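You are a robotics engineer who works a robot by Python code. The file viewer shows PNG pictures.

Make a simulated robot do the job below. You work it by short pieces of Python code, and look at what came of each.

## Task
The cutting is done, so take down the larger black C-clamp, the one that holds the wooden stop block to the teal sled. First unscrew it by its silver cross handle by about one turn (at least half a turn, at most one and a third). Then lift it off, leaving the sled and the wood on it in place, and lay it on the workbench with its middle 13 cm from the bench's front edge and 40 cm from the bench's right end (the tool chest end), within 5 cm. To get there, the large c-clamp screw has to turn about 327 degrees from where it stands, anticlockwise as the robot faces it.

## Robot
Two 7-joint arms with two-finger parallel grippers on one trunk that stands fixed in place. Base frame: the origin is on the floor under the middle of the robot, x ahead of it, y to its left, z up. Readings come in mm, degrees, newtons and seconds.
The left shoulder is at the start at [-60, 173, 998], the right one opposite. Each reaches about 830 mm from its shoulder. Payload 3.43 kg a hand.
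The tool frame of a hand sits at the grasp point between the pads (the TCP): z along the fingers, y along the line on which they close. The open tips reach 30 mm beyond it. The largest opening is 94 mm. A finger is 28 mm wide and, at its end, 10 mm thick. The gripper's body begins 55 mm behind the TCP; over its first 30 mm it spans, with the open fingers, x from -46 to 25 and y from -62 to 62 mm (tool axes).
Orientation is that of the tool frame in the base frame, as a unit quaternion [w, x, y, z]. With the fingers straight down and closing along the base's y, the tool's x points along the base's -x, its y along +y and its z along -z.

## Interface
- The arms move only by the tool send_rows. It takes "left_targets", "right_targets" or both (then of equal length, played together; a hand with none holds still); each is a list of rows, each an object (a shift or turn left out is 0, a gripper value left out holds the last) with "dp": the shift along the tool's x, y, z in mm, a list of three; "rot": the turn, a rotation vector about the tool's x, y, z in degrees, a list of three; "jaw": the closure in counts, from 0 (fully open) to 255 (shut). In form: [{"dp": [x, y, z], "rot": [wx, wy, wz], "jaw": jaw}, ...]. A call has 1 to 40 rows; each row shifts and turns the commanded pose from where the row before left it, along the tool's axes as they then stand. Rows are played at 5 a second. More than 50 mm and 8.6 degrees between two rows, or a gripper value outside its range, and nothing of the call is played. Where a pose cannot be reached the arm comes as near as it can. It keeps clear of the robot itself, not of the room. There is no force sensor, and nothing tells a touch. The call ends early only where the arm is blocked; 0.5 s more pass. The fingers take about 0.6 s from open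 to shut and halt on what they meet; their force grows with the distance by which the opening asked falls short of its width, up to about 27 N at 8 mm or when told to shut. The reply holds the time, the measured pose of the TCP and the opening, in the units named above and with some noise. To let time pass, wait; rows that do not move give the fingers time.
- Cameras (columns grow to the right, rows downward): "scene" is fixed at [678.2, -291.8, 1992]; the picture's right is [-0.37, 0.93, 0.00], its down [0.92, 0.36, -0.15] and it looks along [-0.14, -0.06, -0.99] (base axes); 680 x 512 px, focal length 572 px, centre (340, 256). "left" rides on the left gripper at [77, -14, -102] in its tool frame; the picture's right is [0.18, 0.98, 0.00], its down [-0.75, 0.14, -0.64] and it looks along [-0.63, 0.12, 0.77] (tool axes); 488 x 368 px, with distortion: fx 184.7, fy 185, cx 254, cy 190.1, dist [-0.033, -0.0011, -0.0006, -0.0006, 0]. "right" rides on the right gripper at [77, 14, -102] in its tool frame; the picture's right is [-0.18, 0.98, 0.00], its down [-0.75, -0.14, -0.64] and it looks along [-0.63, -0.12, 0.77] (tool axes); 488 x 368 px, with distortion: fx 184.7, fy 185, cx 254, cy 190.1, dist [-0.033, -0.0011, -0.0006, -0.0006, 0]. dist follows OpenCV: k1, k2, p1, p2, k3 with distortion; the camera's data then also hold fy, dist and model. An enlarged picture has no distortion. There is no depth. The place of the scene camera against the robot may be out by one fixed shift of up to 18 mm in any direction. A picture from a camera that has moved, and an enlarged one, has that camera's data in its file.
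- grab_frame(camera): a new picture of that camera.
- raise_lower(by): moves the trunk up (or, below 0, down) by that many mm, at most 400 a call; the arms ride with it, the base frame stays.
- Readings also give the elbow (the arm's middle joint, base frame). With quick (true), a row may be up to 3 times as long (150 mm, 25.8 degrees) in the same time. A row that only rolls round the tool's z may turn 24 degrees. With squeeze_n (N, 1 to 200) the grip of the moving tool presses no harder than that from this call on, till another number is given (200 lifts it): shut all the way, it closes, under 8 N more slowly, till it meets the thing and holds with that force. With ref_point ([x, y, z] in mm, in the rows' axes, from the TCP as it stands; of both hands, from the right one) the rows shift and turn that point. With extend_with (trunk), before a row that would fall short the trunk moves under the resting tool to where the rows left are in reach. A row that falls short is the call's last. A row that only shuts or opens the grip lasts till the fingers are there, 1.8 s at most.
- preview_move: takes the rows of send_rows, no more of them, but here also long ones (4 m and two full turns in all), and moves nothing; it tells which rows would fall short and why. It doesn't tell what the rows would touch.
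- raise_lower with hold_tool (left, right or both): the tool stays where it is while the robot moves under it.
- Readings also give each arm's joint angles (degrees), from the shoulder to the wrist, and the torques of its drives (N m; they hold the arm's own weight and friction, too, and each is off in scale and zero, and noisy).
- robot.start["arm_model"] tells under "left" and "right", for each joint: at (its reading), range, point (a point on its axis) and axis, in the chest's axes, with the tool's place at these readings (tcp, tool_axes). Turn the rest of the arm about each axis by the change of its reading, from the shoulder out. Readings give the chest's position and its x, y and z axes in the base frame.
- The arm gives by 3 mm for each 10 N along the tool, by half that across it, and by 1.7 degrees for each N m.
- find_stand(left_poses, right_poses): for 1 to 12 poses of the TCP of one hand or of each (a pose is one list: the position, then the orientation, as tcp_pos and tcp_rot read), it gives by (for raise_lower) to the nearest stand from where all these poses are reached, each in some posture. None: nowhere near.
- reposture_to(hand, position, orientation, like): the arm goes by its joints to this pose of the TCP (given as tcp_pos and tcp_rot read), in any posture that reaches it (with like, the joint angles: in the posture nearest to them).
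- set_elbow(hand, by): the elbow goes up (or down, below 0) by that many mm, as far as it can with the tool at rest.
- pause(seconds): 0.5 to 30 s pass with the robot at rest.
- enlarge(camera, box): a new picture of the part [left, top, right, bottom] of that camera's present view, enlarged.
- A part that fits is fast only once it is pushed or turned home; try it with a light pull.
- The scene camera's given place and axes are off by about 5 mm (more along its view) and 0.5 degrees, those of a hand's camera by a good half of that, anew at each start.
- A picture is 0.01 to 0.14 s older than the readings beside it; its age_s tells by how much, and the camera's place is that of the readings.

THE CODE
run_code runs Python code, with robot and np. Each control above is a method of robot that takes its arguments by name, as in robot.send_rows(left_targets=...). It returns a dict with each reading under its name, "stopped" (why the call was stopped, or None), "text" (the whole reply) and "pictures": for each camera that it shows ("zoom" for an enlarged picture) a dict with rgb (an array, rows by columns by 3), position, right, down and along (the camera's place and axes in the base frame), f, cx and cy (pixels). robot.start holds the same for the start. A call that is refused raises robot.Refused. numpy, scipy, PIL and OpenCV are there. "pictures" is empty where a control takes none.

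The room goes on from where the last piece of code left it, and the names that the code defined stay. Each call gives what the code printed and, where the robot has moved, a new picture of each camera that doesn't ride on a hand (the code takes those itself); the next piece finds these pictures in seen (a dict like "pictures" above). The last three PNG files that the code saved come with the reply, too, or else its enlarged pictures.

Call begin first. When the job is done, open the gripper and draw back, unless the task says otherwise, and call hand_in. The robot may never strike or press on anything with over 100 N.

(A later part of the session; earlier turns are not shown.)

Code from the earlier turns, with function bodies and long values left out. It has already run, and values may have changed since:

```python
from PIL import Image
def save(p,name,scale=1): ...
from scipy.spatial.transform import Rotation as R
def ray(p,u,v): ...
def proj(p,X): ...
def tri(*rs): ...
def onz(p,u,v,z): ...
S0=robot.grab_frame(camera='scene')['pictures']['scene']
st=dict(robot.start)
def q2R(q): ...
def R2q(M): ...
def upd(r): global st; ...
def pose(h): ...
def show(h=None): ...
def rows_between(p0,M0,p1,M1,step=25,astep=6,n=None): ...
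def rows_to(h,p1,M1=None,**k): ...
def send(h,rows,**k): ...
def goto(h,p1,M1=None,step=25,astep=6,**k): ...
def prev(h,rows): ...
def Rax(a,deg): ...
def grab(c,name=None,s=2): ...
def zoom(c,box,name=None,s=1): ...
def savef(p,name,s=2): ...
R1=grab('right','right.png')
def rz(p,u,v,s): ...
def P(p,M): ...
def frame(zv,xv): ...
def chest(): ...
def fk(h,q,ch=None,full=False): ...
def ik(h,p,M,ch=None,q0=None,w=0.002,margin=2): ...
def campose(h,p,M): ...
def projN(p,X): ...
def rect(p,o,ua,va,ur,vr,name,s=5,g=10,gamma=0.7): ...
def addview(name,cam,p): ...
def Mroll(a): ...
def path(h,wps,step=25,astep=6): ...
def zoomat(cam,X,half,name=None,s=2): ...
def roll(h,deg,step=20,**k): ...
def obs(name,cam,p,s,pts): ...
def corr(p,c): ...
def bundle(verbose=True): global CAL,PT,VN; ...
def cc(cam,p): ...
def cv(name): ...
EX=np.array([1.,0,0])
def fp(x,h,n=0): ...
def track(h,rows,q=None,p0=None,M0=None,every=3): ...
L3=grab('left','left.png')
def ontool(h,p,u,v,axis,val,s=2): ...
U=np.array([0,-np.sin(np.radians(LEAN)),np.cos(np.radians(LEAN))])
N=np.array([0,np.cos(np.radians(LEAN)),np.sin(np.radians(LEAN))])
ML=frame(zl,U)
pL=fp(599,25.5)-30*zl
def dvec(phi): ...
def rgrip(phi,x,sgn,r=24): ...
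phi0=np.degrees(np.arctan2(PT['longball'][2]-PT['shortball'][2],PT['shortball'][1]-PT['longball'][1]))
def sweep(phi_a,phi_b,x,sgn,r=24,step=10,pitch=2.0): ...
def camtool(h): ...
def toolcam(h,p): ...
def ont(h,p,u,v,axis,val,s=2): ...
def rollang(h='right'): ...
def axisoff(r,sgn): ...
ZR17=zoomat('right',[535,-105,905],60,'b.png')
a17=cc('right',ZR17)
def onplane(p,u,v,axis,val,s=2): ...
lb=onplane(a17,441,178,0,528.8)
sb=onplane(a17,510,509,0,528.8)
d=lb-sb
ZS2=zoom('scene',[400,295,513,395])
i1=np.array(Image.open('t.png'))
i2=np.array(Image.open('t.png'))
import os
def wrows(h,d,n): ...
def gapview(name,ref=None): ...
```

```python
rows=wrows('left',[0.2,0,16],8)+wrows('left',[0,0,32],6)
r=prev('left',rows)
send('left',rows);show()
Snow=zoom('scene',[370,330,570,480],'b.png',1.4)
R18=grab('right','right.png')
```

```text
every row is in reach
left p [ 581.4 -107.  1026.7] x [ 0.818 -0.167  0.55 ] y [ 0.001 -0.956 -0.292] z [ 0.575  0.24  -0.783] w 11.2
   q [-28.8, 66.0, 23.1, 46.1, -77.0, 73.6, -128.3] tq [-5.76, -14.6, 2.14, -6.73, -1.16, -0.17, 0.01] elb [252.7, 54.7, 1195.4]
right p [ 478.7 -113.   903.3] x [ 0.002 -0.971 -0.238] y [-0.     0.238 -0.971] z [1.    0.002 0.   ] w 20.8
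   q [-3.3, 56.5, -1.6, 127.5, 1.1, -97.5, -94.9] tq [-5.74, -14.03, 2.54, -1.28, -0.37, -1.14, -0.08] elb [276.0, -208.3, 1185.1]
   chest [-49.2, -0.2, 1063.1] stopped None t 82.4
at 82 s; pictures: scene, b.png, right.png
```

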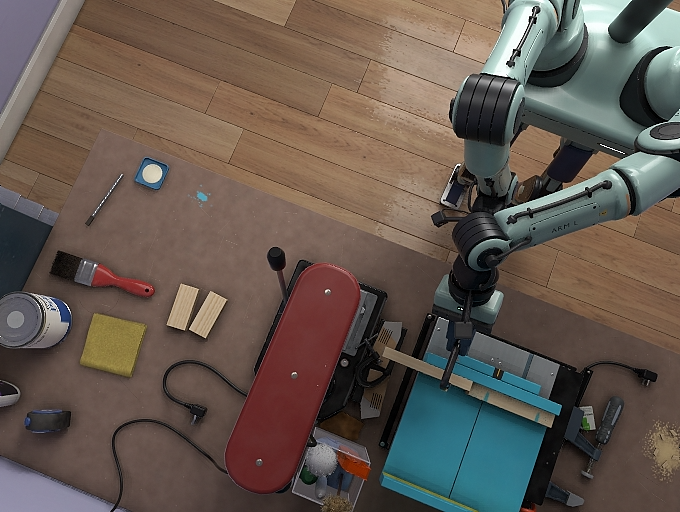

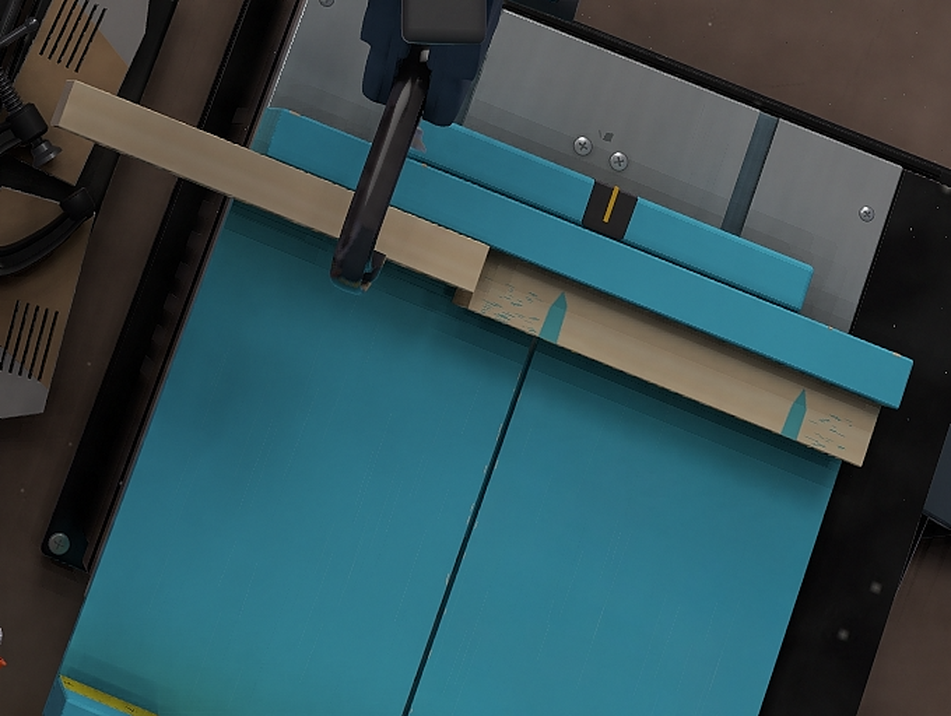

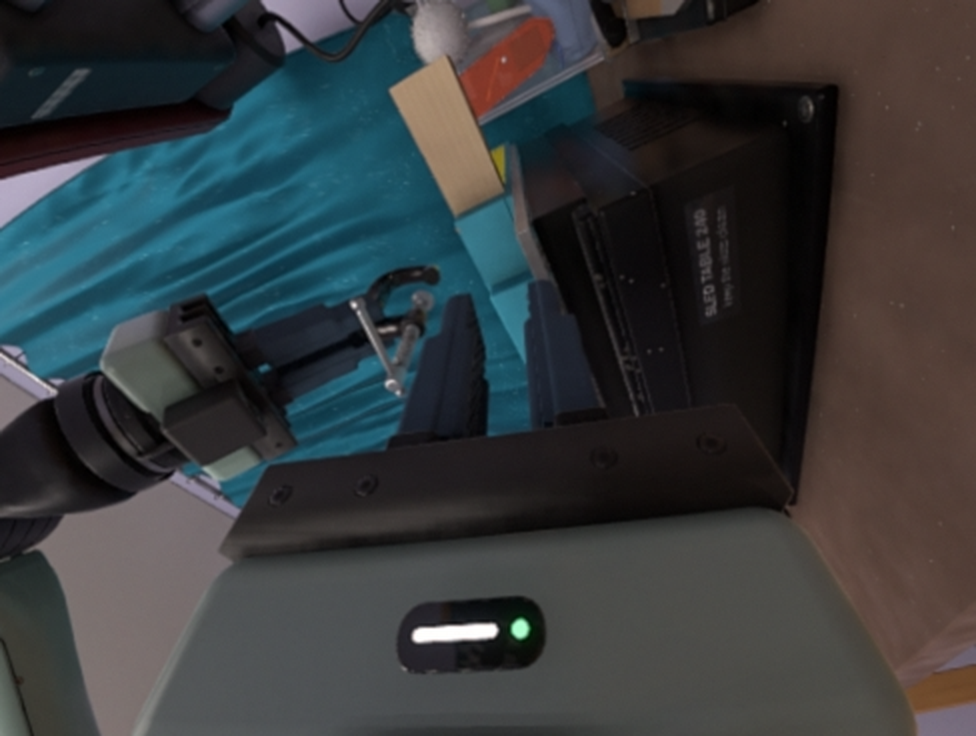

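```python
# clamp frame: origin at x=635,h=39.5 on the back bar; axes EX,U,W
W=-N
Mc0=np.column_stack([EX,U,W]);G0=fp(635,39.5)
pLg=pL+np.array([0.3,0,0])
T_L=(Mc0.T@(pLg-G0),Mc0.T@ML)
tau=np.radians(18)
def TR(depth=9,back=0,dx=0,dh=0):
    zr=np.array([-np.sin(tau),0,-np.cos(tau)]);Mr=frame(zr,[1,0,0])
    return np.array([dx,dh,0])+zr*(depth/np.cos(tau)-30-back),Mr
def wp(G,Mc,T): return G+Mc@T[0],Mc@T[1]
# target
Sx=cc('scene',S0)
for n,uv in dict(corner=(102.5,128.5),edge2=(680,354),edge3=(400,246),endedge=(52,228),blk1=(182,284),blk2=(210,291),blk3=(227,299),paint=(202,196.5),brush=(155,291),dpbase=(300,260),dpbase2=(255,370)).items(): print(n,onplane(Sx,*uv,2,759,s=1))
res=[]
for yaw in [-30,-50,-70]:
  for rollc in [0,17,-20,-45]:
    for pit in [0,-25]:
      Mc=Rax([0,0,1],yaw)@Rax([0,1,0],pit)@Rax([1,0,0],rollc)@np.column_stack([[1,0,0],[0,0,1],[0,-1,0]])
      G=np.array([450,-110,1000.])
      a=ik('left',*wp(G,Mc,T_L),q0=[-20,40,20,90,-40,50,-90],w=.01);b=ik('right',*wp(G,Mc,TR()),q0=[20,55,30,120,0,-40,-90],w=.01)
      print(yaw,rollc,pit,a,b)
```

```text
corner [ 419.5 -946.8  759. ]
edge2 [420.4 387.9 759. ]
edge3 [ 422.7 -240.1  759. ]
endedge [ 663.4 -951.2  759. ]
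blk1 [ 670.9 -642.   759. ]
blk2 [ 662.7 -580.8  759. ]
blk3 [ 665.  -540.6  759. ]
paint [ 480.  -679.8  759. ]
brush [ 705.7 -689.   759. ]
dpbase [ 530.5 -428.6  759. ]
dpbase2 [ 779.1 -427.9  759. ]
-30 0 0 (array([ -19.5,   28.2,   21.1,  114.5,  -73.2,   30. , -117.6]), 0.0) (array([  36.8,   41.8,   22.4,   99.7, -118.4,  -70. ,  -52.4]), 0.1)
-30 0 -25 (array([   1.1,   37.8,   39.5,  131.6, -147. ,   48.3,  -59.1]), 0.0) (array([  20.5,   35.1,    1.7,  102.2, -111.4,  -72.8,  -77.7]), 0.0)
-30 17 0 (array([ -29. ,   31.7,   17.9,  113.9,  -84.1,   45.1, -111.7]), 0.0) (array([  36.6,   51.2,   21.2,   95.8, -112.1,  -82.4,  -64.7]), 0.1)
-30 17 -25 (array([ -26.7,   37. ,   16.7,  129.8, -135.6,   58. ,  -59.9]), 0.0) (array([  23.7,   46. ,    4.3,   92.6, -111.3,  -87.8,  -84.4]), 0.1)
-30 -20 0 (array([   2.8,   30.2,   38. ,  114.5,  -55.9,   19.5, -132.7]), 0.0) (array([  26.9,   31.8,   14.5,  100.1, -127.2,  -62. ,  -34.3]), 0.1)
-30 -20 -25 (array([ -31.4,   29.9,  -10.4,  130. ,  -27.8,  -34.6, -162.2]), 0.0) (array([  16.1,   24.2,    2.6,  109.2, -117.5,  -52.9,  -62.5]), 0.0)
-30 -45 0 (array([ -16.6,   28.4,    0.3,  113.4, -112.5,  -29.2,  -61.5]), 0.0) (array([  47. ,   39.9,   59.7,   94.3,   -8. ,   53.8, -153.3]), 0.0)
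-30 -45 -25 (array([   9.6,   37.8,   24.3,  122.8,  -66.7,  -33.3, -135.1]), 0.0) (array([  52.3,   29.7,   63.9,  110.5,  -19.5,   31.1, -156. ]), 0.0)
-50 0 0 (array([   2.7,   31.3,   39.7,  111.5,  -58.9,   27.9, -157.6]), 0.0) (array([ 31.1,  33.2,  12.7, 118.8, -89.4, -64.8, -74.7]), 0.0)
-50 0 -25 (array([ -36.4,   29.7,  -18.7,  127.2,  -40.6,  -31.2, -170. ]), 0.0) (array([ 29.6,  28.1,  12.9, 120.9, -89.3, -56.7, -95.1]), 0.0)
-50 17 0 (array([ -18.5,   27.3,   20.3,  116.8,  -83.5,   28.4, -134.8]), 0.0) (array([ 33.4,  44.4,  13.9, 114.2, -88.6, -79.7, -87.1]), 0.0)
-50 17 -25 (array([  13.4,   41.4,   48.3,  131.9, -153.4,   46.1,  -82.7]), 0.0) (array([  30.2,   39. ,   10.5,  112.5,  -94.4,  -74.1, -101.7]), 0.0)
-50 -20 0 (array([  22.9,   45.8,   62.7,  104.7,  -47.9,   37.9, -168. ]), 0.0) (array([ 21.4,  22.7,   7. , 118.4, -99.4, -48.9, -50.8]), 0.0)
-50 -20 -25 (array([   7.2,   33.7,   24. ,  118.5,  -85.5,  -21.3, -134. ]), 0.0) (array([ 25.4,  17.6,  16.2, 125.2, -88.3, -33.9, -80.3]), 0.0)
-50 -45 0 (array([  32.7,   66.5,   77.9,   96.4,  -42.2,   50.1, -170. ]), 0.0) (array([  54.9,   32.8,   64.4,  109.2,   -9.6,   32. , -136.9]), 0.0)
-50 -45 -25 (array([   4.4,   41.6,   13.3,  104.8, -111.8,  -48.4,  -98.4]), 0.0) (array([  39.1,   16.7,   47.3,  120.6,  -20.9,   13. , -132.7]), 0.0)
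-70 0 0 (array([  27.8,   75.3,   93.5,  105.5,  -90. ,   73.5, -170. ]), 14.0) (array([  37.4,   31.9,   24.1,  134.3,  -57.7,  -61.4, -101.7]), 0.0)
-70 0 -25 (array([   2.8,   33.1,   18.2,  114.1, -101.5,  -22.9, -137.7]), 0.0) (array([  31.9,   25.5,   20.8,  136. ,  -52.3,  -54.4, -122.5]), 0.0)
-70 17 0 (array([  21.1,   44.2,   65. ,  112.6,  -83.8,   41.1, -170. ]), 0.0) (array([  37.3,   44.5,   21.2,  128.8,  -66. ,  -78.9, -111.6]), 0.0)
-70 17 -25 (array([ -48.9,   36.3,  -39.5,  124. ,  -56.3,  -44.3, -170. ]), 0.0) (array([  34.8,   36.5,   17.9,  128.9,  -68.7,  -69.7, -125.4]), 0.0)
-70 -20 0 (array([  22.7,   96. ,  113.3,   93.6,  -90. ,   95.4, -170. ]), 17.9) (array([ 37.6,  19.9,  30.5, 133.2, -56.9, -35.3, -83.2]), 0.0)
-70 -20 -25 (array([  -4.6,   38.8,    4.8,  100.1, -121.7,  -47.4, -106.5]), 0.0) (array([  24.5,   14.8,   23.5,  136.8,  -30. ,  -30.8, -121.8]), 0.0)
-70 -45 0 (array([  12.5,  109.7,  136. ,   75.8,  -89.9,  112.1, -170. ]), 7.5) (array([  52. ,   21.6,   58.9,  121.4,  -10.7,   11. , -116.5]), 0.0)
-70 -45 -25 (array([  -4.1,   51.5,    1.9,   80.6, -127.5,  -74.3,  -86.4]), 0.0) (array([ -44.1,   13.4,  -37.9,  126.5,  -20.2,    0.6, -105.5]), 0.0)
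at 82 s; pictures: none, as the robot has not moved
```

```python
Mc=Rax([0,0,1],-40)@Rax([1,0,0],-10)@np.column_stack([[1,0,0],[0,0,1],[0,-1,0]])
G=np.array([435,-90,1000.])
pLh,MLh=wp(G,Mc,T_L);pRw,MRw=wp(G,Mc,TR(back=110));pRg,_=wp(G,Mc,TR())
print(pLh,pRw,pRg,MRw.round(2))
p0,M0=pose('right')
Mh=M0@R.from_rotvec(R.from_matrix(M0.T@MRw).as_rotvec()*0.45).as_matrix()
rowsR=path('right',[([455,-125,900],None),([440,-200,915],Mh),(pRw,MRw)],step=22,astep=7)
track('right',rowsR)
prev('right',rowsR)
rowsL=path('left',[(pLh,MLh)],step=15,astep=4)
track('left',rowsL)
```

```text
[ 395.650983    -54.5851959  1010.41390998] [ 387.31239161 -209.58682495 1021.55805873] [ 427.49749892 -108.81411783 1003.39164333] [[ 0.92 -0.11  0.37]
 [-0.38 -0.13  0.92]
 [-0.05 -0.98 -0.17]]
0 [ 467. -119.  902.] [1. 0. 0.] [ -2.7  56.3  -2.2 129.9   0.2 -99.8 -94.5] 0.0 [ 278. -213. 1186.]
3 [ 449. -155.  906.] [ 0.98  0.22 -0.01] [  0.8  50.9 -13.9 133.7 -22.5 -96.3 -90.8] 0.0 [ 263. -246. 1204.]
6 [ 440. -200.  915.] [ 0.86  0.51 -0.05] [  5.2  45.4 -27.6 126.9 -54.7 -89.9 -81.6] 0.0 [ 241. -280. 1222.]
9 [ 414. -205.  968.] [ 0.65  0.76 -0.1 ] [  2.5  35.2 -36.  122.5 -81.  -86.7 -70.9] 0.0 [ 203. -286. 1268.]
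12 [ 387. -210. 1022.] [ 0.37  0.92 -0.17] [  -1.    28.3  -40.6  113.5 -103.4  -90.7  -58.9] 0.0 [ 174. -285. 1296.]
every row is in reach
0 [ 567. -103. 1025.] [ 0.58  0.18 -0.8 ] [ -26.2   60.4   24.4   57.4  -76.7   69.8 -124.8] 0.0 [ 251.   83. 1216.]
3 [ 524.  -91. 1022.] [ 0.56  0.01 -0.83] [ -18.5   48.6   28.8   79.9  -75.6   58.5 -121.7] 0.0 [ 238.  145. 1257.]
6 [ 481.  -79. 1018.] [ 0.51 -0.17 -0.84] [ -10.3   40.1   33.5   95.6  -73.4   47.  -123.6] 0.0 [ 219.  194. 1280.]
9 [ 439.  -67. 1014.] [ 0.44 -0.33 -0.83] [  -0.7   33.6   39.2  107.6  -68.9   35.7 -130.3] 0.0 [ 198.  237. 1294.]
12 [ 396.  -55. 1010.] [ 0.35 -0.48 -0.81] [  12.5   30.    48.6  117.   -60.8   26.7 -143.2] 0.0 [ 180.  277. 1295.]
at 82 s; pictures: scene
```

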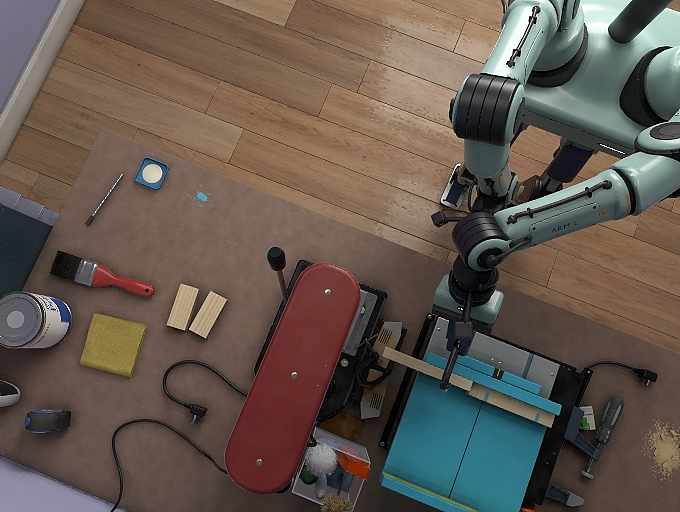

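```python
rowsR[0]['jaw']=150
send('right',rowsR);show('right')
r=prev('left',rowsL)
if 'every row' in r['text']:
    send('left',rowsL);show()
    R19=grab('right','right.png');L19=grab('left','left.png')
    ZR19=zoomat('right',G+Mc@np.array([-30,-15,0]),65,'a.png')
```

```text
right p [ 388.8 -208.7 1022.6] x [ 0.924 -0.379 -0.054] y [-0.114 -0.137 -0.984] z [ 0.365  0.915 -0.17 ] w 38.8
   q [0.2, 27.6, -38.7, 113.4, -104.0, -89.5, -58.4] tq [-3.72, -11.2, 0.7, -3.58, 0.56, -1.11, -0.01] elb [170.7, -288.4, 1297.0]
   chest [-49.1, -0.2, 1063.1] stopped None t 85.6
every row is in reach
left p [ 396.1  -51.9 1010.6] x [ 0.693 -0.451  0.562] y [-0.631 -0.756  0.172] z [ 0.347 -0.474 -0.809] w 11.2
   q [14.5, 30.7, 51.0, 116.9, -62.0, 28.1, -142.9] tq [-3.3, -7.97, 4.87, -5.79, -0.09, -1.26, 0.08] elb [180.7, 284.2, 1292.3]
right p [ 389.3 -208.8 1022.4] x [ 0.924 -0.379 -0.055] y [-0.114 -0.134 -0.984] z [ 0.365  0.916 -0.167] w 38.8
   q [0.3, 27.6, -38.6, 113.2, -103.9, -89.7, -58.3] tq [-4.36, -11.95, 0.39, -3.33, 0.55, -1.01, -0.12] elb [166.7, -291.8, 1297.3]
   chest [-49.6, -0.3, 1062.7] stopped None t 88.7
at 89 s; pictures: scene, right.png, left.png, a.png
```

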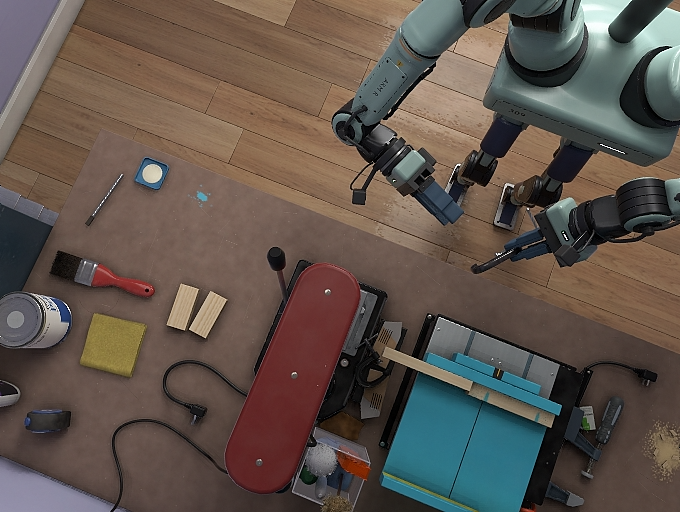

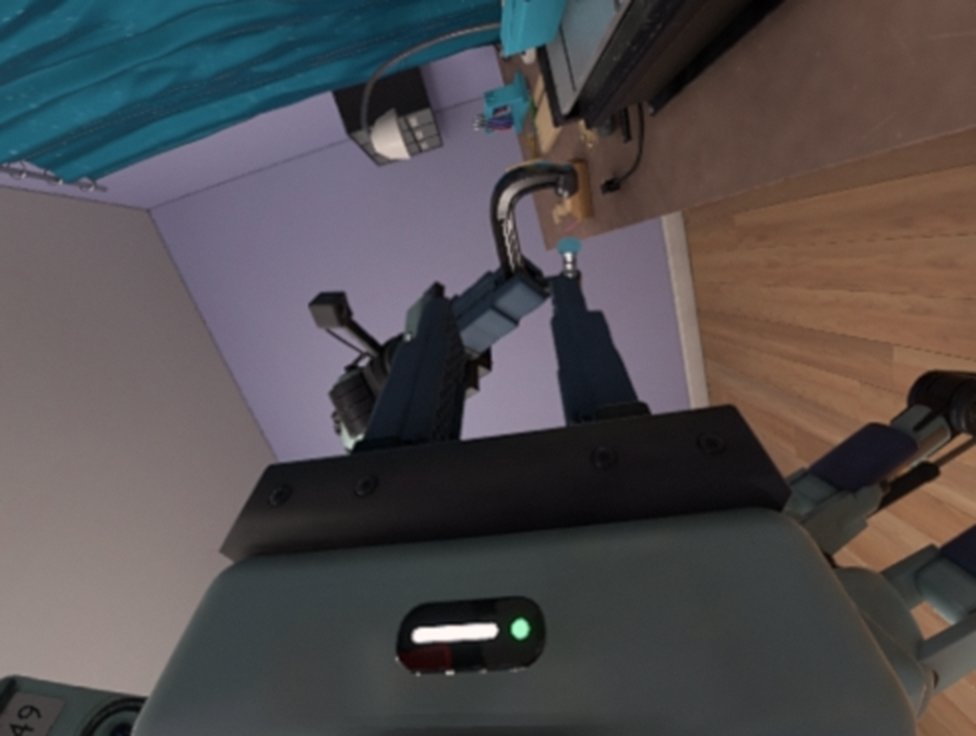

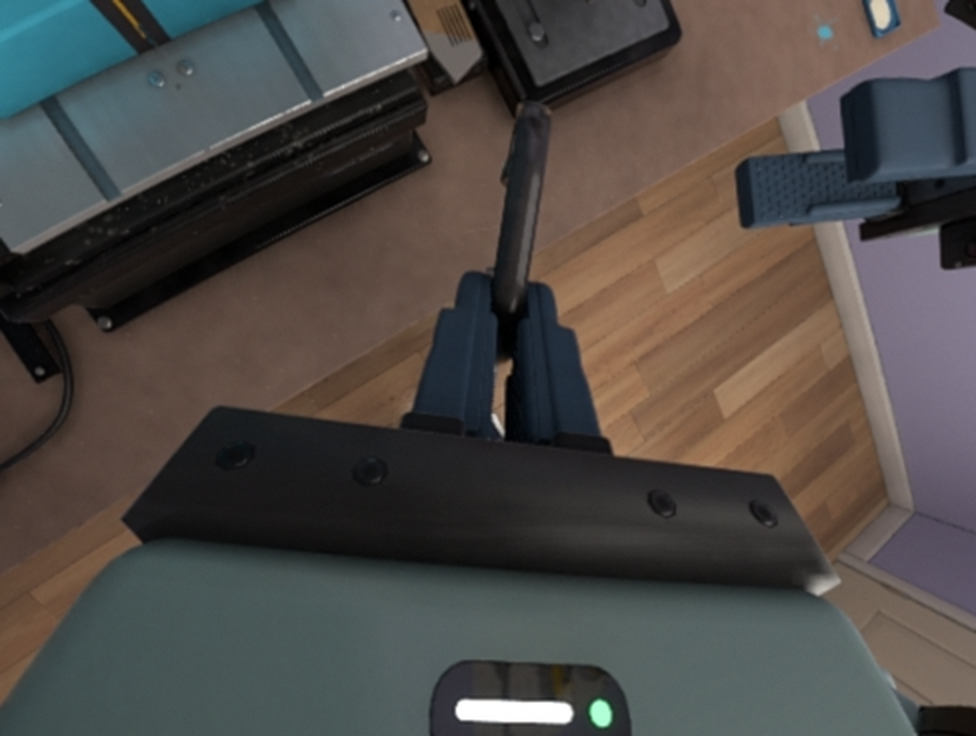

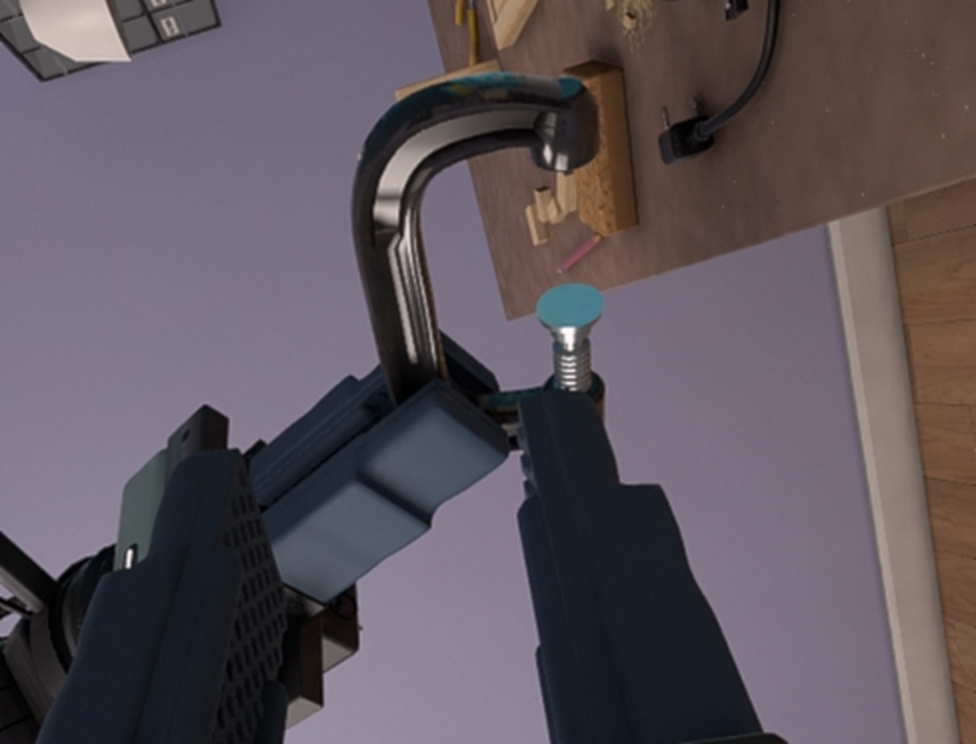

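```python
def clamp_from_left():
    p,M=pose('left');Mc_=M@T_L[1].T;return p-Mc_@T_L[0],Mc_
Gn,Mcn=clamp_from_left();print(Gn,Mcn.round(3))
rect(cc('right',ZR19),Gn+4*Mcn[:,2]-635*Mcn[:,0]-39.5*Mcn[:,1],Mcn[:,0],Mcn[:,1],[570,690],[-15,70],'a.png',s=8,g=5,gamma=.7)
p50,M50=wp(Gn,Mcn,TR(back=45))
rows=rows_to('right',p50,M50,step=12)
prev('right',rows+rows_between(p50,M50,*wp(Gn,Mcn,TR()),step=5))
```

```text
[435.49216396 -87.20711068 999.98546451] [[ 0.767  0.113 -0.631]
 [-0.641  0.13  -0.756]
 [-0.004  0.985  0.172]]
every row is in reach
at 89 s; pictures: scene, a.png
```

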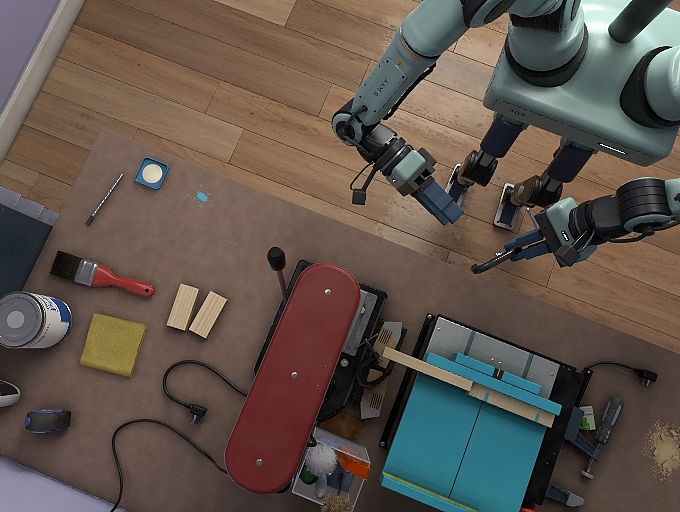

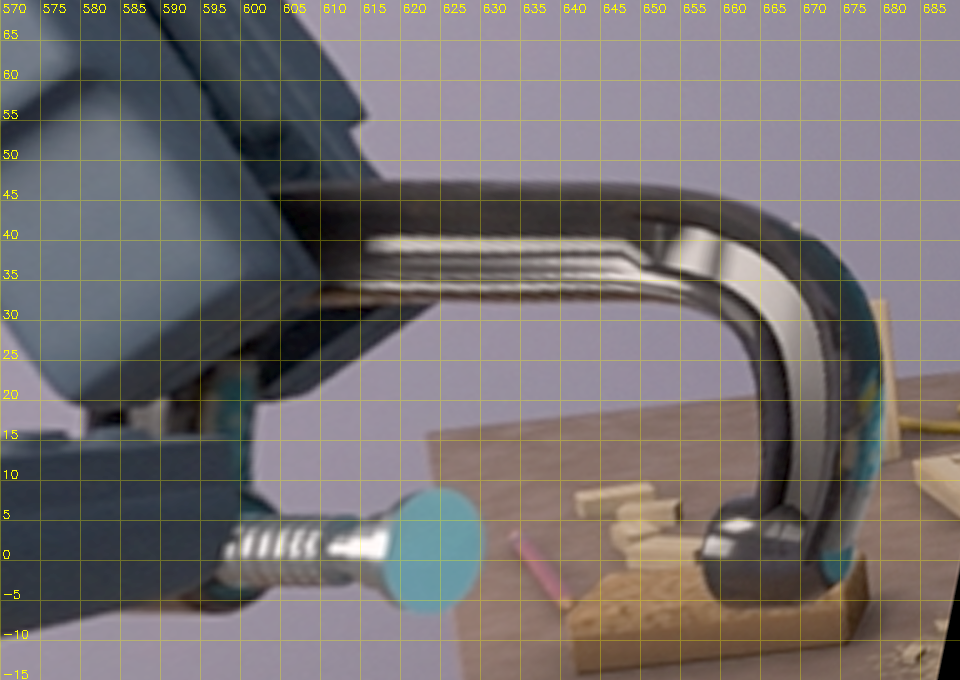

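```python
p25,M25=wp(Gn,Mcn,TR(back=25,dh=0.3))
rows=rows_to('right',p25,M25,step=12);rows[0]['jaw']=175
send('right',rows);show()
ZR20=zoomat('right',Gn,50,'a.png')
ZL20=zoomat('left',Gn+10*Mcn[:,2],60,'b.png')
```

```text
left p [ 396.1  -51.7 1010.7] x [ 0.693 -0.452  0.562] y [-0.632 -0.756  0.17 ] z [ 0.348 -0.473 -0.809] w 11.2
   q [14.4, 30.7, 51.0, 116.9, -62.0, 28.2, -142.9] tq [-3.47, -8.27, 4.62, -6.15, -0.15, -1.42, 0.02] elb [180.7, 284.2, 1292.3]
right p [ 417.1 -127.6 1006.4] x [ 0.924 -0.379 -0.055] y [-0.114 -0.134 -0.984] z [ 0.365  0.916 -0.167] w 29.9
   q [-6.3, 31.3, -32.5, 115.8, -94.5, -80.4, -60.5] tq [-5.4, -12.72, 0.96, -3.04, 0.58, -0.99, -0.07] elb [188.2, -262.1, 1289.8]
   chest [-49.6, -0.1, 1062.7] stopped None t 90.6
at 91 s; pictures: scene, a.png, b.png
```

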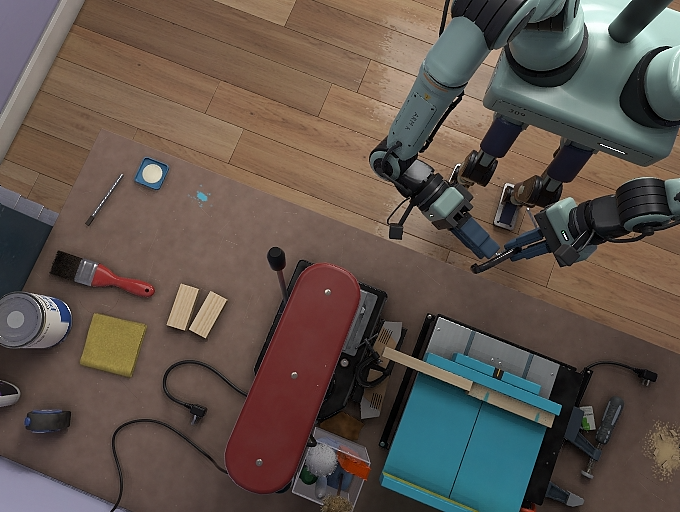

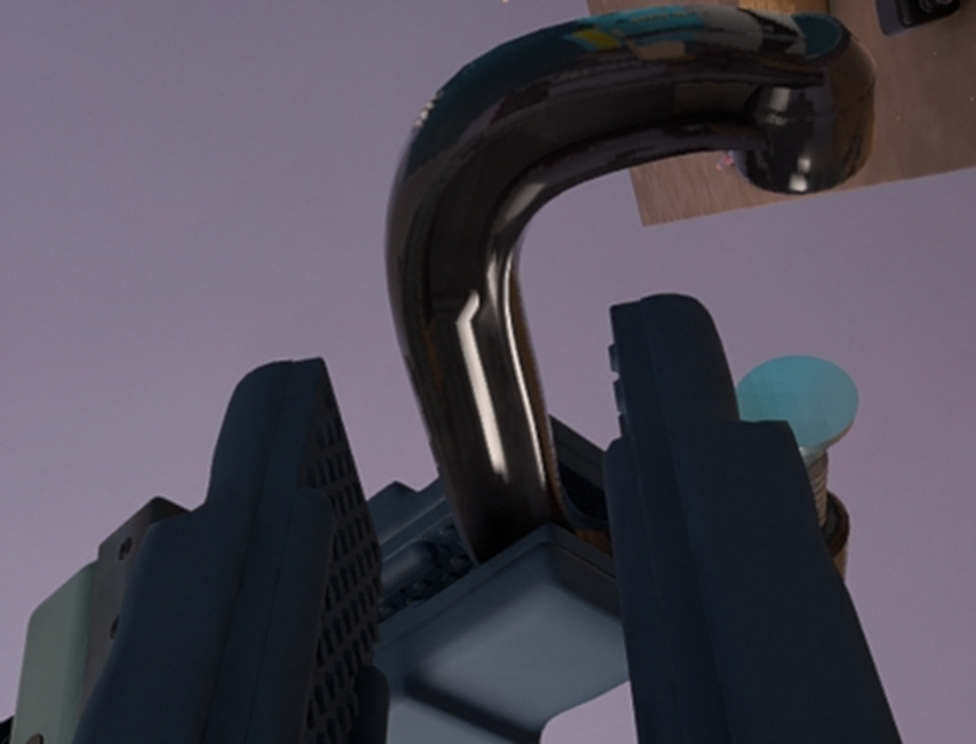

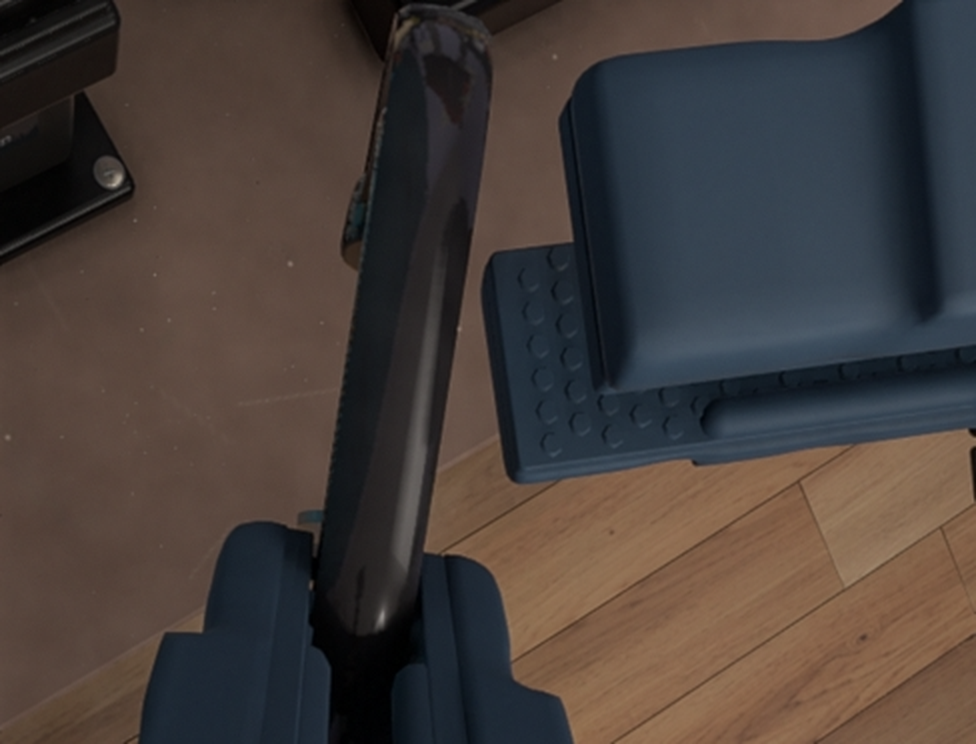

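```python
def clampcoords_left(p,u,v,axis,val):
    o,d=rz(toolcam('left',p),u,v,2)
    o=T_L[1]@o+T_L[0]+np.array([635,39.5,0]);d=T_L[1]@d
    return (o+d*(val-o[axis])/d[axis]).round(1)
for uv,h in [((490,253),24.3),((513,483),24.3),((559,112),55.3),((597,392),55.3),((349,350),42),((455,350),42),((366,200),42),((477,200),42)]: print(uv,clampcoords_left(ZL20,*uv,1,h))
# back bar edges in right tool frame
for uv in [(408,370),(538,370),(440,470),(555,470)]: print(uv,ont('right',ZR20,*uv,2,45))
print(ont('right',ZR20,323,358,2,30),ont('right',ZR20,611,306,2,30))
```

```text
(490, 253) [651.   24.3  11.4]
(513, 483) [623.4  24.3  19.1]
(559, 112) [651.3  55.3  11.4]
(597, 392) [625.5  55.3  19.9]
(349, 350) [629.6  42.   -5.2]
(455, 350) [631.8  42.    6.5]
(366, 200) [645.6  42.   -5.8]
(477, 200) [648.1  42.    6.4]
(408, 370) [  2.1 -10.   45. ]
(538, 370) [-0.9  5.7 45. ]
(440, 470) [-12.6  -9.2  45. ]
(555, 470) [-15.4   5.5  45. ]
[ 12.7 -16.5  30. ] [12.8 15.5 30. ]
at 91 s; pictures: none, as the robot has not moved
```

```python
rows=[{'dp':[0,-1.5,5]}]+[{'dp':[0,0,5.25]}]*4
r=prev('right',rows)
send('right',rows);show()
ZR21=zoomat('right',Gn,50,'a.png')
ZL21=zoomat('left',Gn,60,'b.png')
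```

```text
every row is in reach
left p [ 396.   -51.9 1010.7] x [ 0.693 -0.452  0.562] y [-0.632 -0.756  0.17 ] z [ 0.348 -0.473 -0.809] w 11.2
   q [14.4, 30.7, 51.0, 116.9, -62.0, 28.2, -142.9] tq [-3.86, -8.02, 4.49, -5.99, -0.18, -1.38, 0.05] elb [180.7, 284.2, 1292.3]
right p [ 427.7 -105.  1003.5] x [ 0.924 -0.379 -0.056] y [-0.113 -0.132 -0.985] z [ 0.365  0.916 -0.164] w 29.9
   q [-8.2, 32.6, -30.7, 115.5, -91.6, -78.0, -60.6] tq [-5.25, -11.94, 1.15, -3.09, 0.61, -0.98, -0.13] elb [196.1, -250.3, 1287.7]
   chest [-49.7, -0.2, 1062.7] stopped None t 92.1
at 92 s; pictures: scene, a.png, b.png
```

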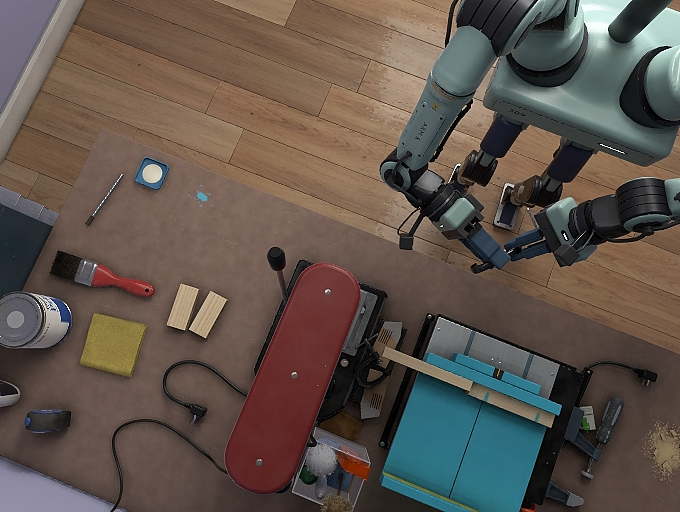

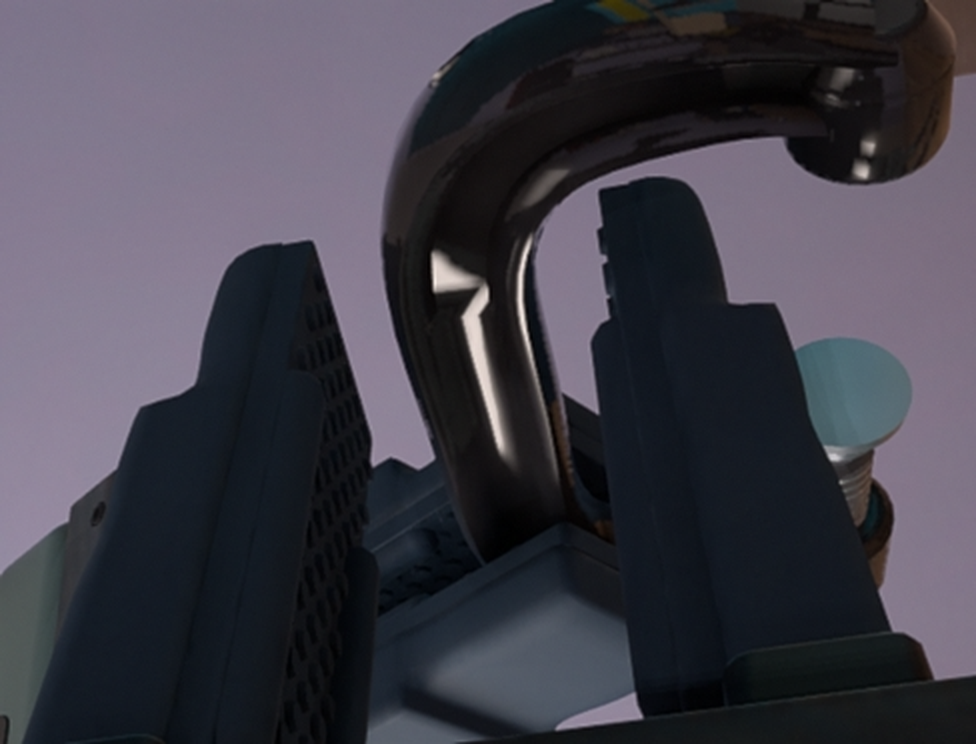

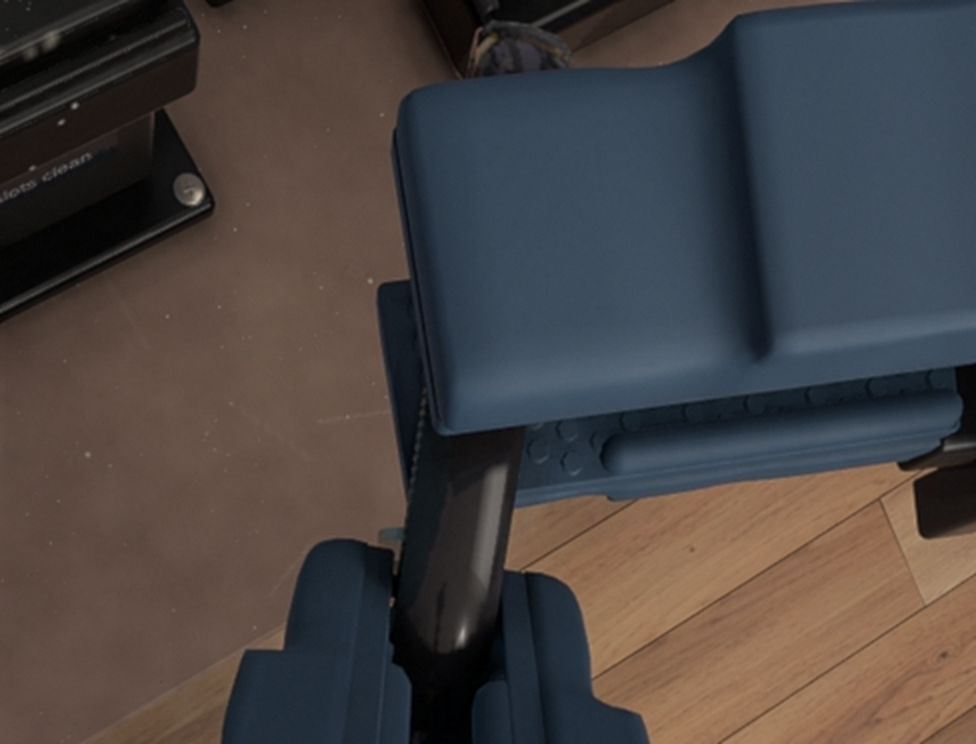

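```python
for uv,h in [((378,286),25.8),((392,135),56.8),((440,433),56.8)]: print(uv,clampcoords_left(ZL21,*uv,1,h))
send('right',[{'jaw':205},{},{}]);send('right',[{'jaw':255},{},{},{}]);show()
ZR22=zoomat('right',Gn,50,'a.png')
if 10.5<st['right_grip_width']<16.5:
    pr_,Mr_=pose('right');Gn2,Mcn2=clamp_from_left()
    T_R=(Mr_.T@(Gn2-pr_),Mr_.T@Mcn2)  # clamp in right tool
    print(T_R[0].round(1),T_R[1].round(3))
    send('left',[{'jaw':208},{},{},{}]);show()
    ZR23=zoomat('right',Gn,50,'b.png')
    ZL23=zoomat('left',Gn,60,'c.png')
```

```text
(378, 286) [643.8  25.8 -12.3]
(392, 135) [644.9  56.8 -12.6]
(440, 433) [618.3  56.8  -3.9]
left p [ 396.   -51.8 1010.9] x [ 0.691 -0.45   0.566] y [-0.632 -0.755  0.172] z [ 0.35  -0.477 -0.806] w 11.2
   q [14.6, 30.6, 51.0, 117.0, -62.1, 27.8, -142.8] tq [-3.66, -8.24, 4.43, -5.57, -0.18, -1.16, 0.08] elb [180.7, 284.2, 1292.3]
right p [ 427.8 -105.  1003.2] x [ 0.924 -0.378 -0.056] y [-0.113 -0.129 -0.985] z [ 0.366  0.917 -0.162] w 14.7
   q [-8.0, 32.7, -30.6, 115.4, -91.5, -78.1, -60.5] tq [-5.29, -12.54, 0.97, -3.32, 0.48, -1.13, -0.19] elb [197.0, -251.8, 1288.9]
   chest [-49.7, -0.2, 1062.7] stopped None t 94.2
[ 0.4 -0.5 19.6] [[ 0.951 -0.004 -0.308]
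 [-0.005 -1.    -0.001]
 [-0.308  0.003 -0.951]]
left p [ 396.1  -51.8 1010.9] x [ 0.691 -0.45   0.566] y [-0.632 -0.755  0.172] z [ 0.35  -0.477 -0.806] w 17.1
   q [14.6, 30.6, 51.0, 117.0, -62.1, 27.8, -142.8] tq [-3.3, -7.72, 4.08, -5.65, -0.13, -1.09, 0.09] elb [180.7, 284.2, 1292.3]
right p [ 427.8 -104.9 1003.1] x [ 0.923 -0.38  -0.054] y [-0.112 -0.133 -0.985] z [ 0.367  0.915 -0.166] w 14.7
   q [-8.2, 32.6, -30.6, 115.4, -91.6, -77.9, -60.7] tq [-5.21, -12.81, 1.26, -3.75, 0.69, -1.41, -0.04] elb [196.5, -249.6, 1290.1]
   chest [-49.7, -0.2, 1062.7] stopped None t 95.6
at 96 s; pictures: scene, a.png, b.png, c.png
```

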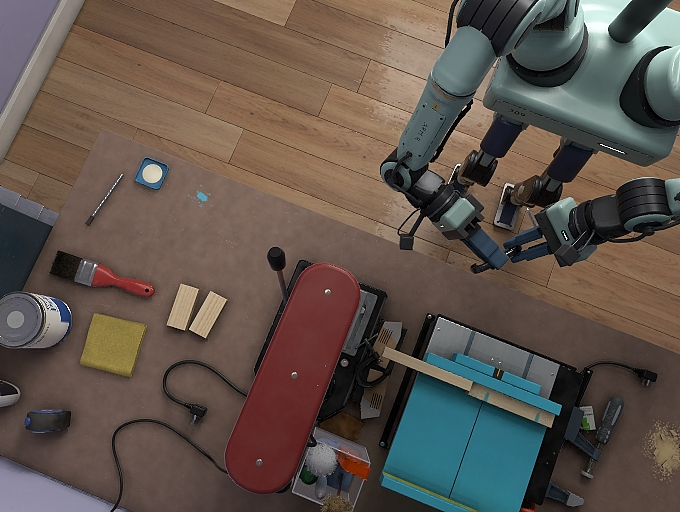

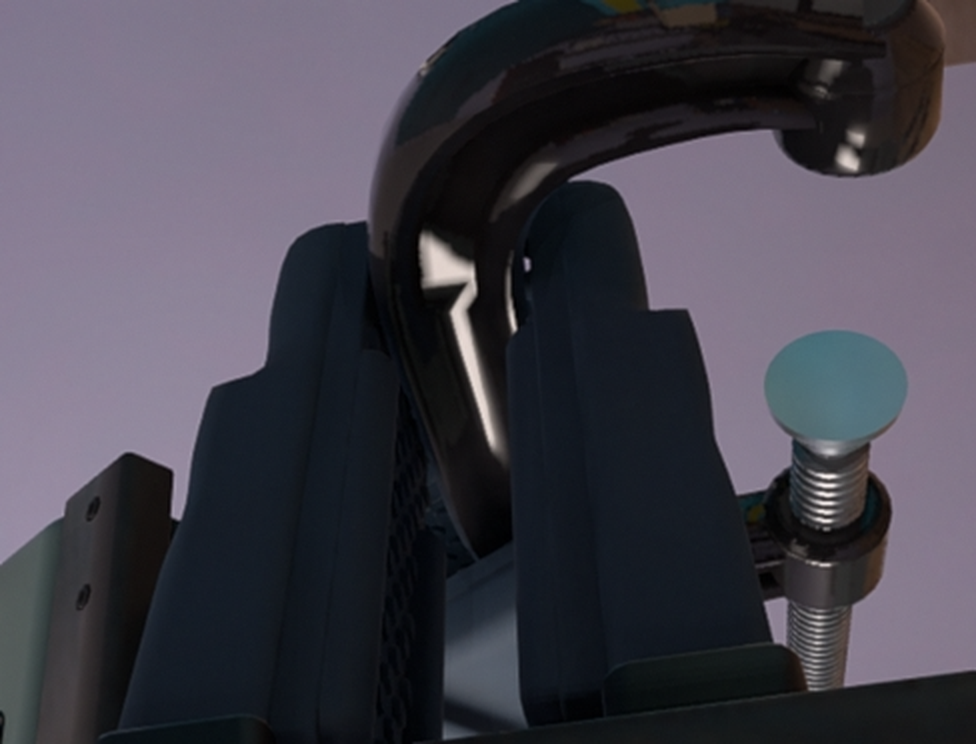

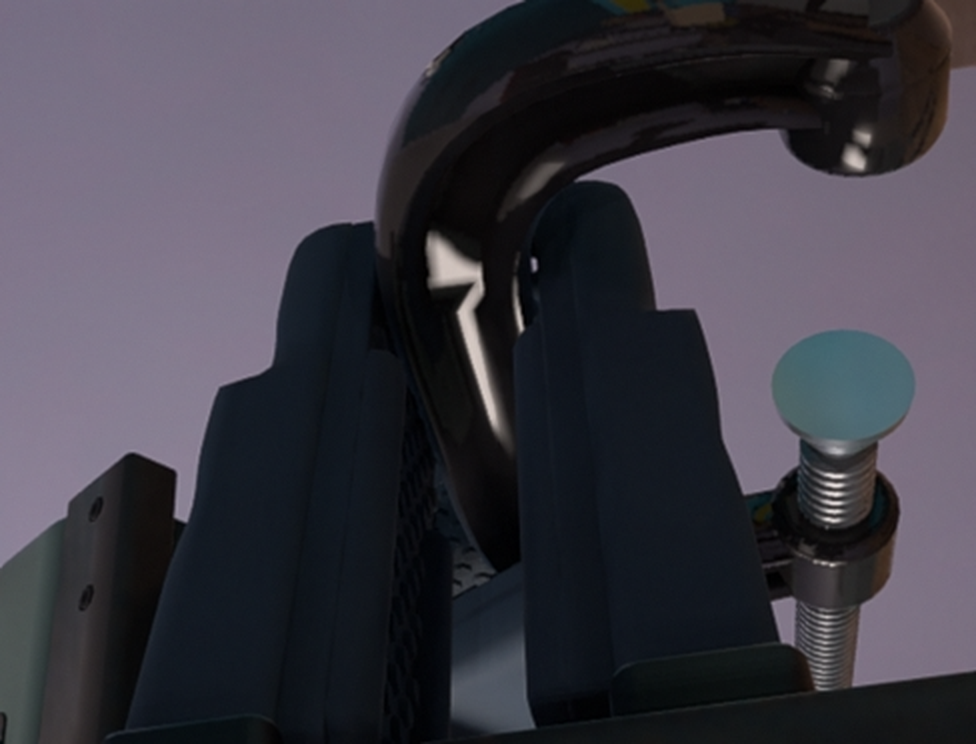

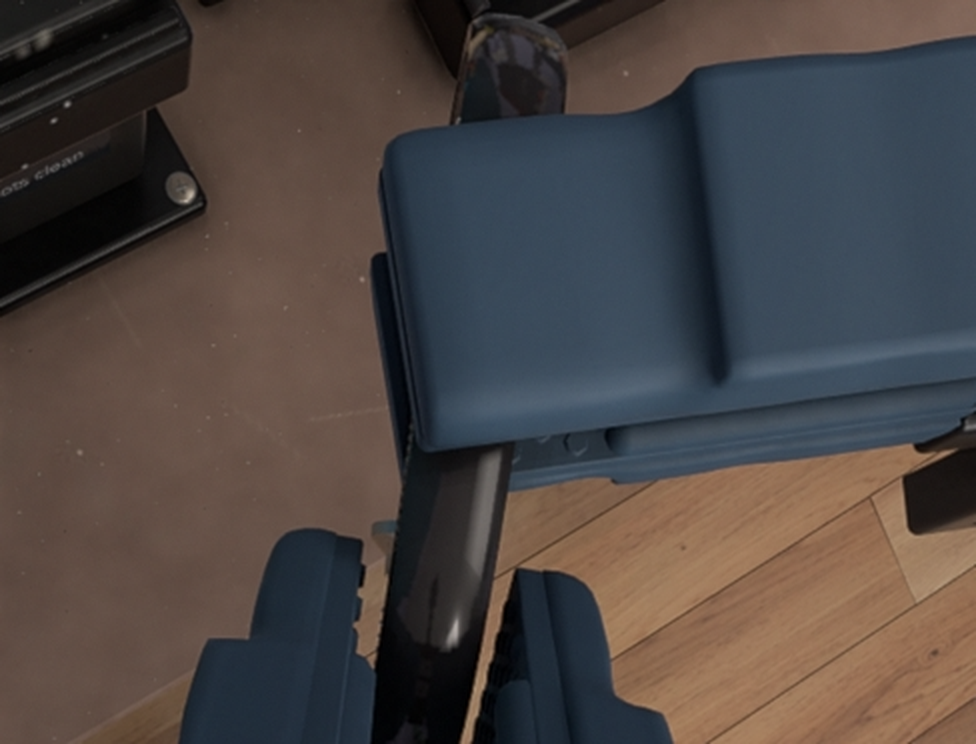

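```python
send('left',[{'jaw':160},{},{}]+[{'dp':[0,0,-10]}]*5)
rows=path('left',[([340,90,1060],None)],step=25)
r=prev('left',rows)
if 'every row' in r['text']: send('left',rows)
show()
c,_=tri(rz(cc('left',L3),778,375,2),rz(cc('right',R1),519,62,2));print('dp table corner',c,_,onplane(cc('right',R1),412,92,2,c[2]))
BZ=759
EXf=np.array([-0.5,0.866,0]);Wf=np.array([0,0,1.]);Uf=np.cross(Wf,EXf);Mf=np.column_stack([EXf,Uf,Wf])
MID=np.array([-27,-19.5,0]);TGT=np.array([551,-548,0.])
def rpose(Gc,Mcl):
    Mr=Mcl@T_R[1].T;return Gc-Mr@T_R[0],Mr
Gf=TGT-Mf@MID
pA,MA=rpose(Gf+[0,0,BZ+85],Mf);pB,MB=rpose(Gf+[0,0,BZ+14],Mf);print(pA,MA.round(2))
for q0 in ([20,70,20,50,0,50,0],[20,70,20,50,-160,-50,-160],[20,70,20,50,160,-50,160]): print(ik('right',pA,MA,q0=q0),ik('right',pB,MB,q0=q0))
rowsC=path('right',[([400,-420,900],MA),(pA,MA)],step=20,astep=5)
print(len(rowsC));track('right',rowsC)
prev('right',rowsC)
```

```text
every row is in reach
left p [ 339.2   90.1 1060.5] x [ 0.691 -0.45   0.566] y [-0.632 -0.756  0.17 ] z [ 0.351 -0.475 -0.807] w 34.7
   q [75.0, 32.7, 104.9, 129.3, -51.5, 42.0, -163.1] tq [-2.33, -5.29, 3.98, -5.47, 0.12, -1.0, 0.0] elb [69.5, 410.3, 1265.0]
right p [ 428.  -105.1 1003. ] x [ 0.923 -0.38  -0.054] y [-0.112 -0.133 -0.985] z [ 0.367  0.915 -0.166] w 14.7
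   q [-8.1, 32.7, -30.6, 115.6, -91.5, -77.9, -60.9] tq [-5.15, -13.12, 1.15, -3.62, 0.62, -1.43, -0.04] elb [199.0, -252.0, 1290.7]
   chest [-49.2, -0.3, 1064.6] stopped None t 99.6
dp table corner [ 555.1 -271.7  864.7] [2.4, 2.4] [ 559.1 -383.2  864.7]
[ 518.31479706 -529.21354954  862.74973814] [[-0.47  0.87  0.15]
 [ 0.83  0.5  -0.27]
 [-0.31 -0.   -0.95]]
(array([ 23. ,  52.9, -12.5,  51.7, -19. ,  48.2,  39.7]), 0.0) (array([ 24. ,  61.1, -15.6,  48.9, -15.3,  42.5,  39.2]), 0.0)
(array([  10.4,   58.6,  -45.5,   51.7, -162. ,  -48.1, -157.5]), 0.0) (array([  14.6,   65.7,  -42.2,   49. , -162. ,  -42.7, -156.2]), 0.0)
(array([ 37.3,  73.5,  15.9,   4. , 162. , -75.1, 170. ]), 105.6) (array([ 39.6,  80.4,  19.4,   4. , 162. , -66.8, 170. ]), 100.8)
42
0 [ 427. -115. 1000.] [ 0.31  0.93 -0.19] [ -7.2  33.8 -31.5 112.3 -96.  -79.7 -61.5] 0.0 [ 202. -253. 1287.]
3 [ 425. -143.  991.] [ 0.15  0.94 -0.29] [  -5.3   36.6  -33.9  102.5 -108.4  -84.7  -64.3] 0.0 [ 212. -256. 1274.]
6 [ 422. -172.  981.] [ 0.    0.91 -0.4 ] [  -4.1   39.2  -35.6   93.2 -119.   -89.1  -69.1] 0.0 [ 222. -257. 1263.]
9 [ 420. -201.  972.] [-0.12  0.84 -0.52] [  -3.4   41.4  -36.9   85.1 -128.6  -92.   -75.6] 0.0 [ 229. -257. 1253.]
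12 [ 417. -229.  962.] [-0.22  0.73 -0.65] [  -3.4   42.9  -38.2   79.1 -137.8  -92.8  -83.6] 0.0 [ 235. -255. 1247.]
15 [ 414. -258.  953.] [-0.27  0.59 -0.76] [  -4.2   43.4  -39.6   76.  -146.5  -90.8  -92.8] 0.0 [ 236. -252. 1247.]
18 [ 412. -286.  944.] [-0.29  0.43 -0.86] [  -5.9   42.8  -41.1   76.1 -154.8  -85.5 -102.3] 0.0 [ 234. -247. 1252.]
21 [ 409. -315.  934.] [-0.26  0.26 -0.93] [  -8.7   41.3  -43.4   79.3 -162.   -77.  -112. ] 0.0 [ 228. -241. 1262.]
24 [ 407. -344.  925.] [-0.19  0.09 -0.98] [ -15.9   42.3  -53.7   85.1 -162.   -66.6 -125.7] 0.0 [ 227. -217. 1270.]
27 [ 404. -372.  916.] [-0.08 -0.07 -0.99] [ -20.9   42.3  -60.2   92.3 -162.   -53.1 -138.6] 0.0 [ 222. -201. 1278.]
30 [ 402. -401.  906.] [ 0.05 -0.2  -0.98] [ -23.    40.7  -62.7  100.1 -162.   -37.1 -151.3] 0.0 [ 214. -200. 1287.]
33 [ 413. -432.  896.] [ 0.15 -0.27 -0.95] [ -18.3   40.2  -59.7  100.7 -161.1  -27.  -161.2] 0.0 [ 216. -216. 1282.]
36 [ 453. -469.  883.] [ 0.15 -0.27 -0.95] [  -8.2   46.2  -54.9   86.1 -158.9  -33.2 -162.5] 0.0 [ 242. -239. 1243.]
39 [ 492. -505.  871.] [ 0.15 -0.27 -0.95] [   1.5   53.7  -51.9   68.  -157.1  -41.3 -162. ] 0.0 [ 262. -266. 1195.]
41 [ 518. -529.  863.] [ 0.15 -0.27 -0.95] [   8.9   60.1  -50.6   51.8 -156.   -48.8 -160.1] 0.0 [ 270. -290. 1151.]
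Traceback (most recent call last):
  File "code56", line 18, in <module>
    prev('right',rowsC)
    ~~~~^^^^^^^^^^^^^^^
  File "code3", line 38, in prev
    r=robot.preview_move(**{h+'_targets':rows});print(r['text']);return r
Refused: the rows must be a list of 1 to 40 entries
at 100 s; pictures: scene
```

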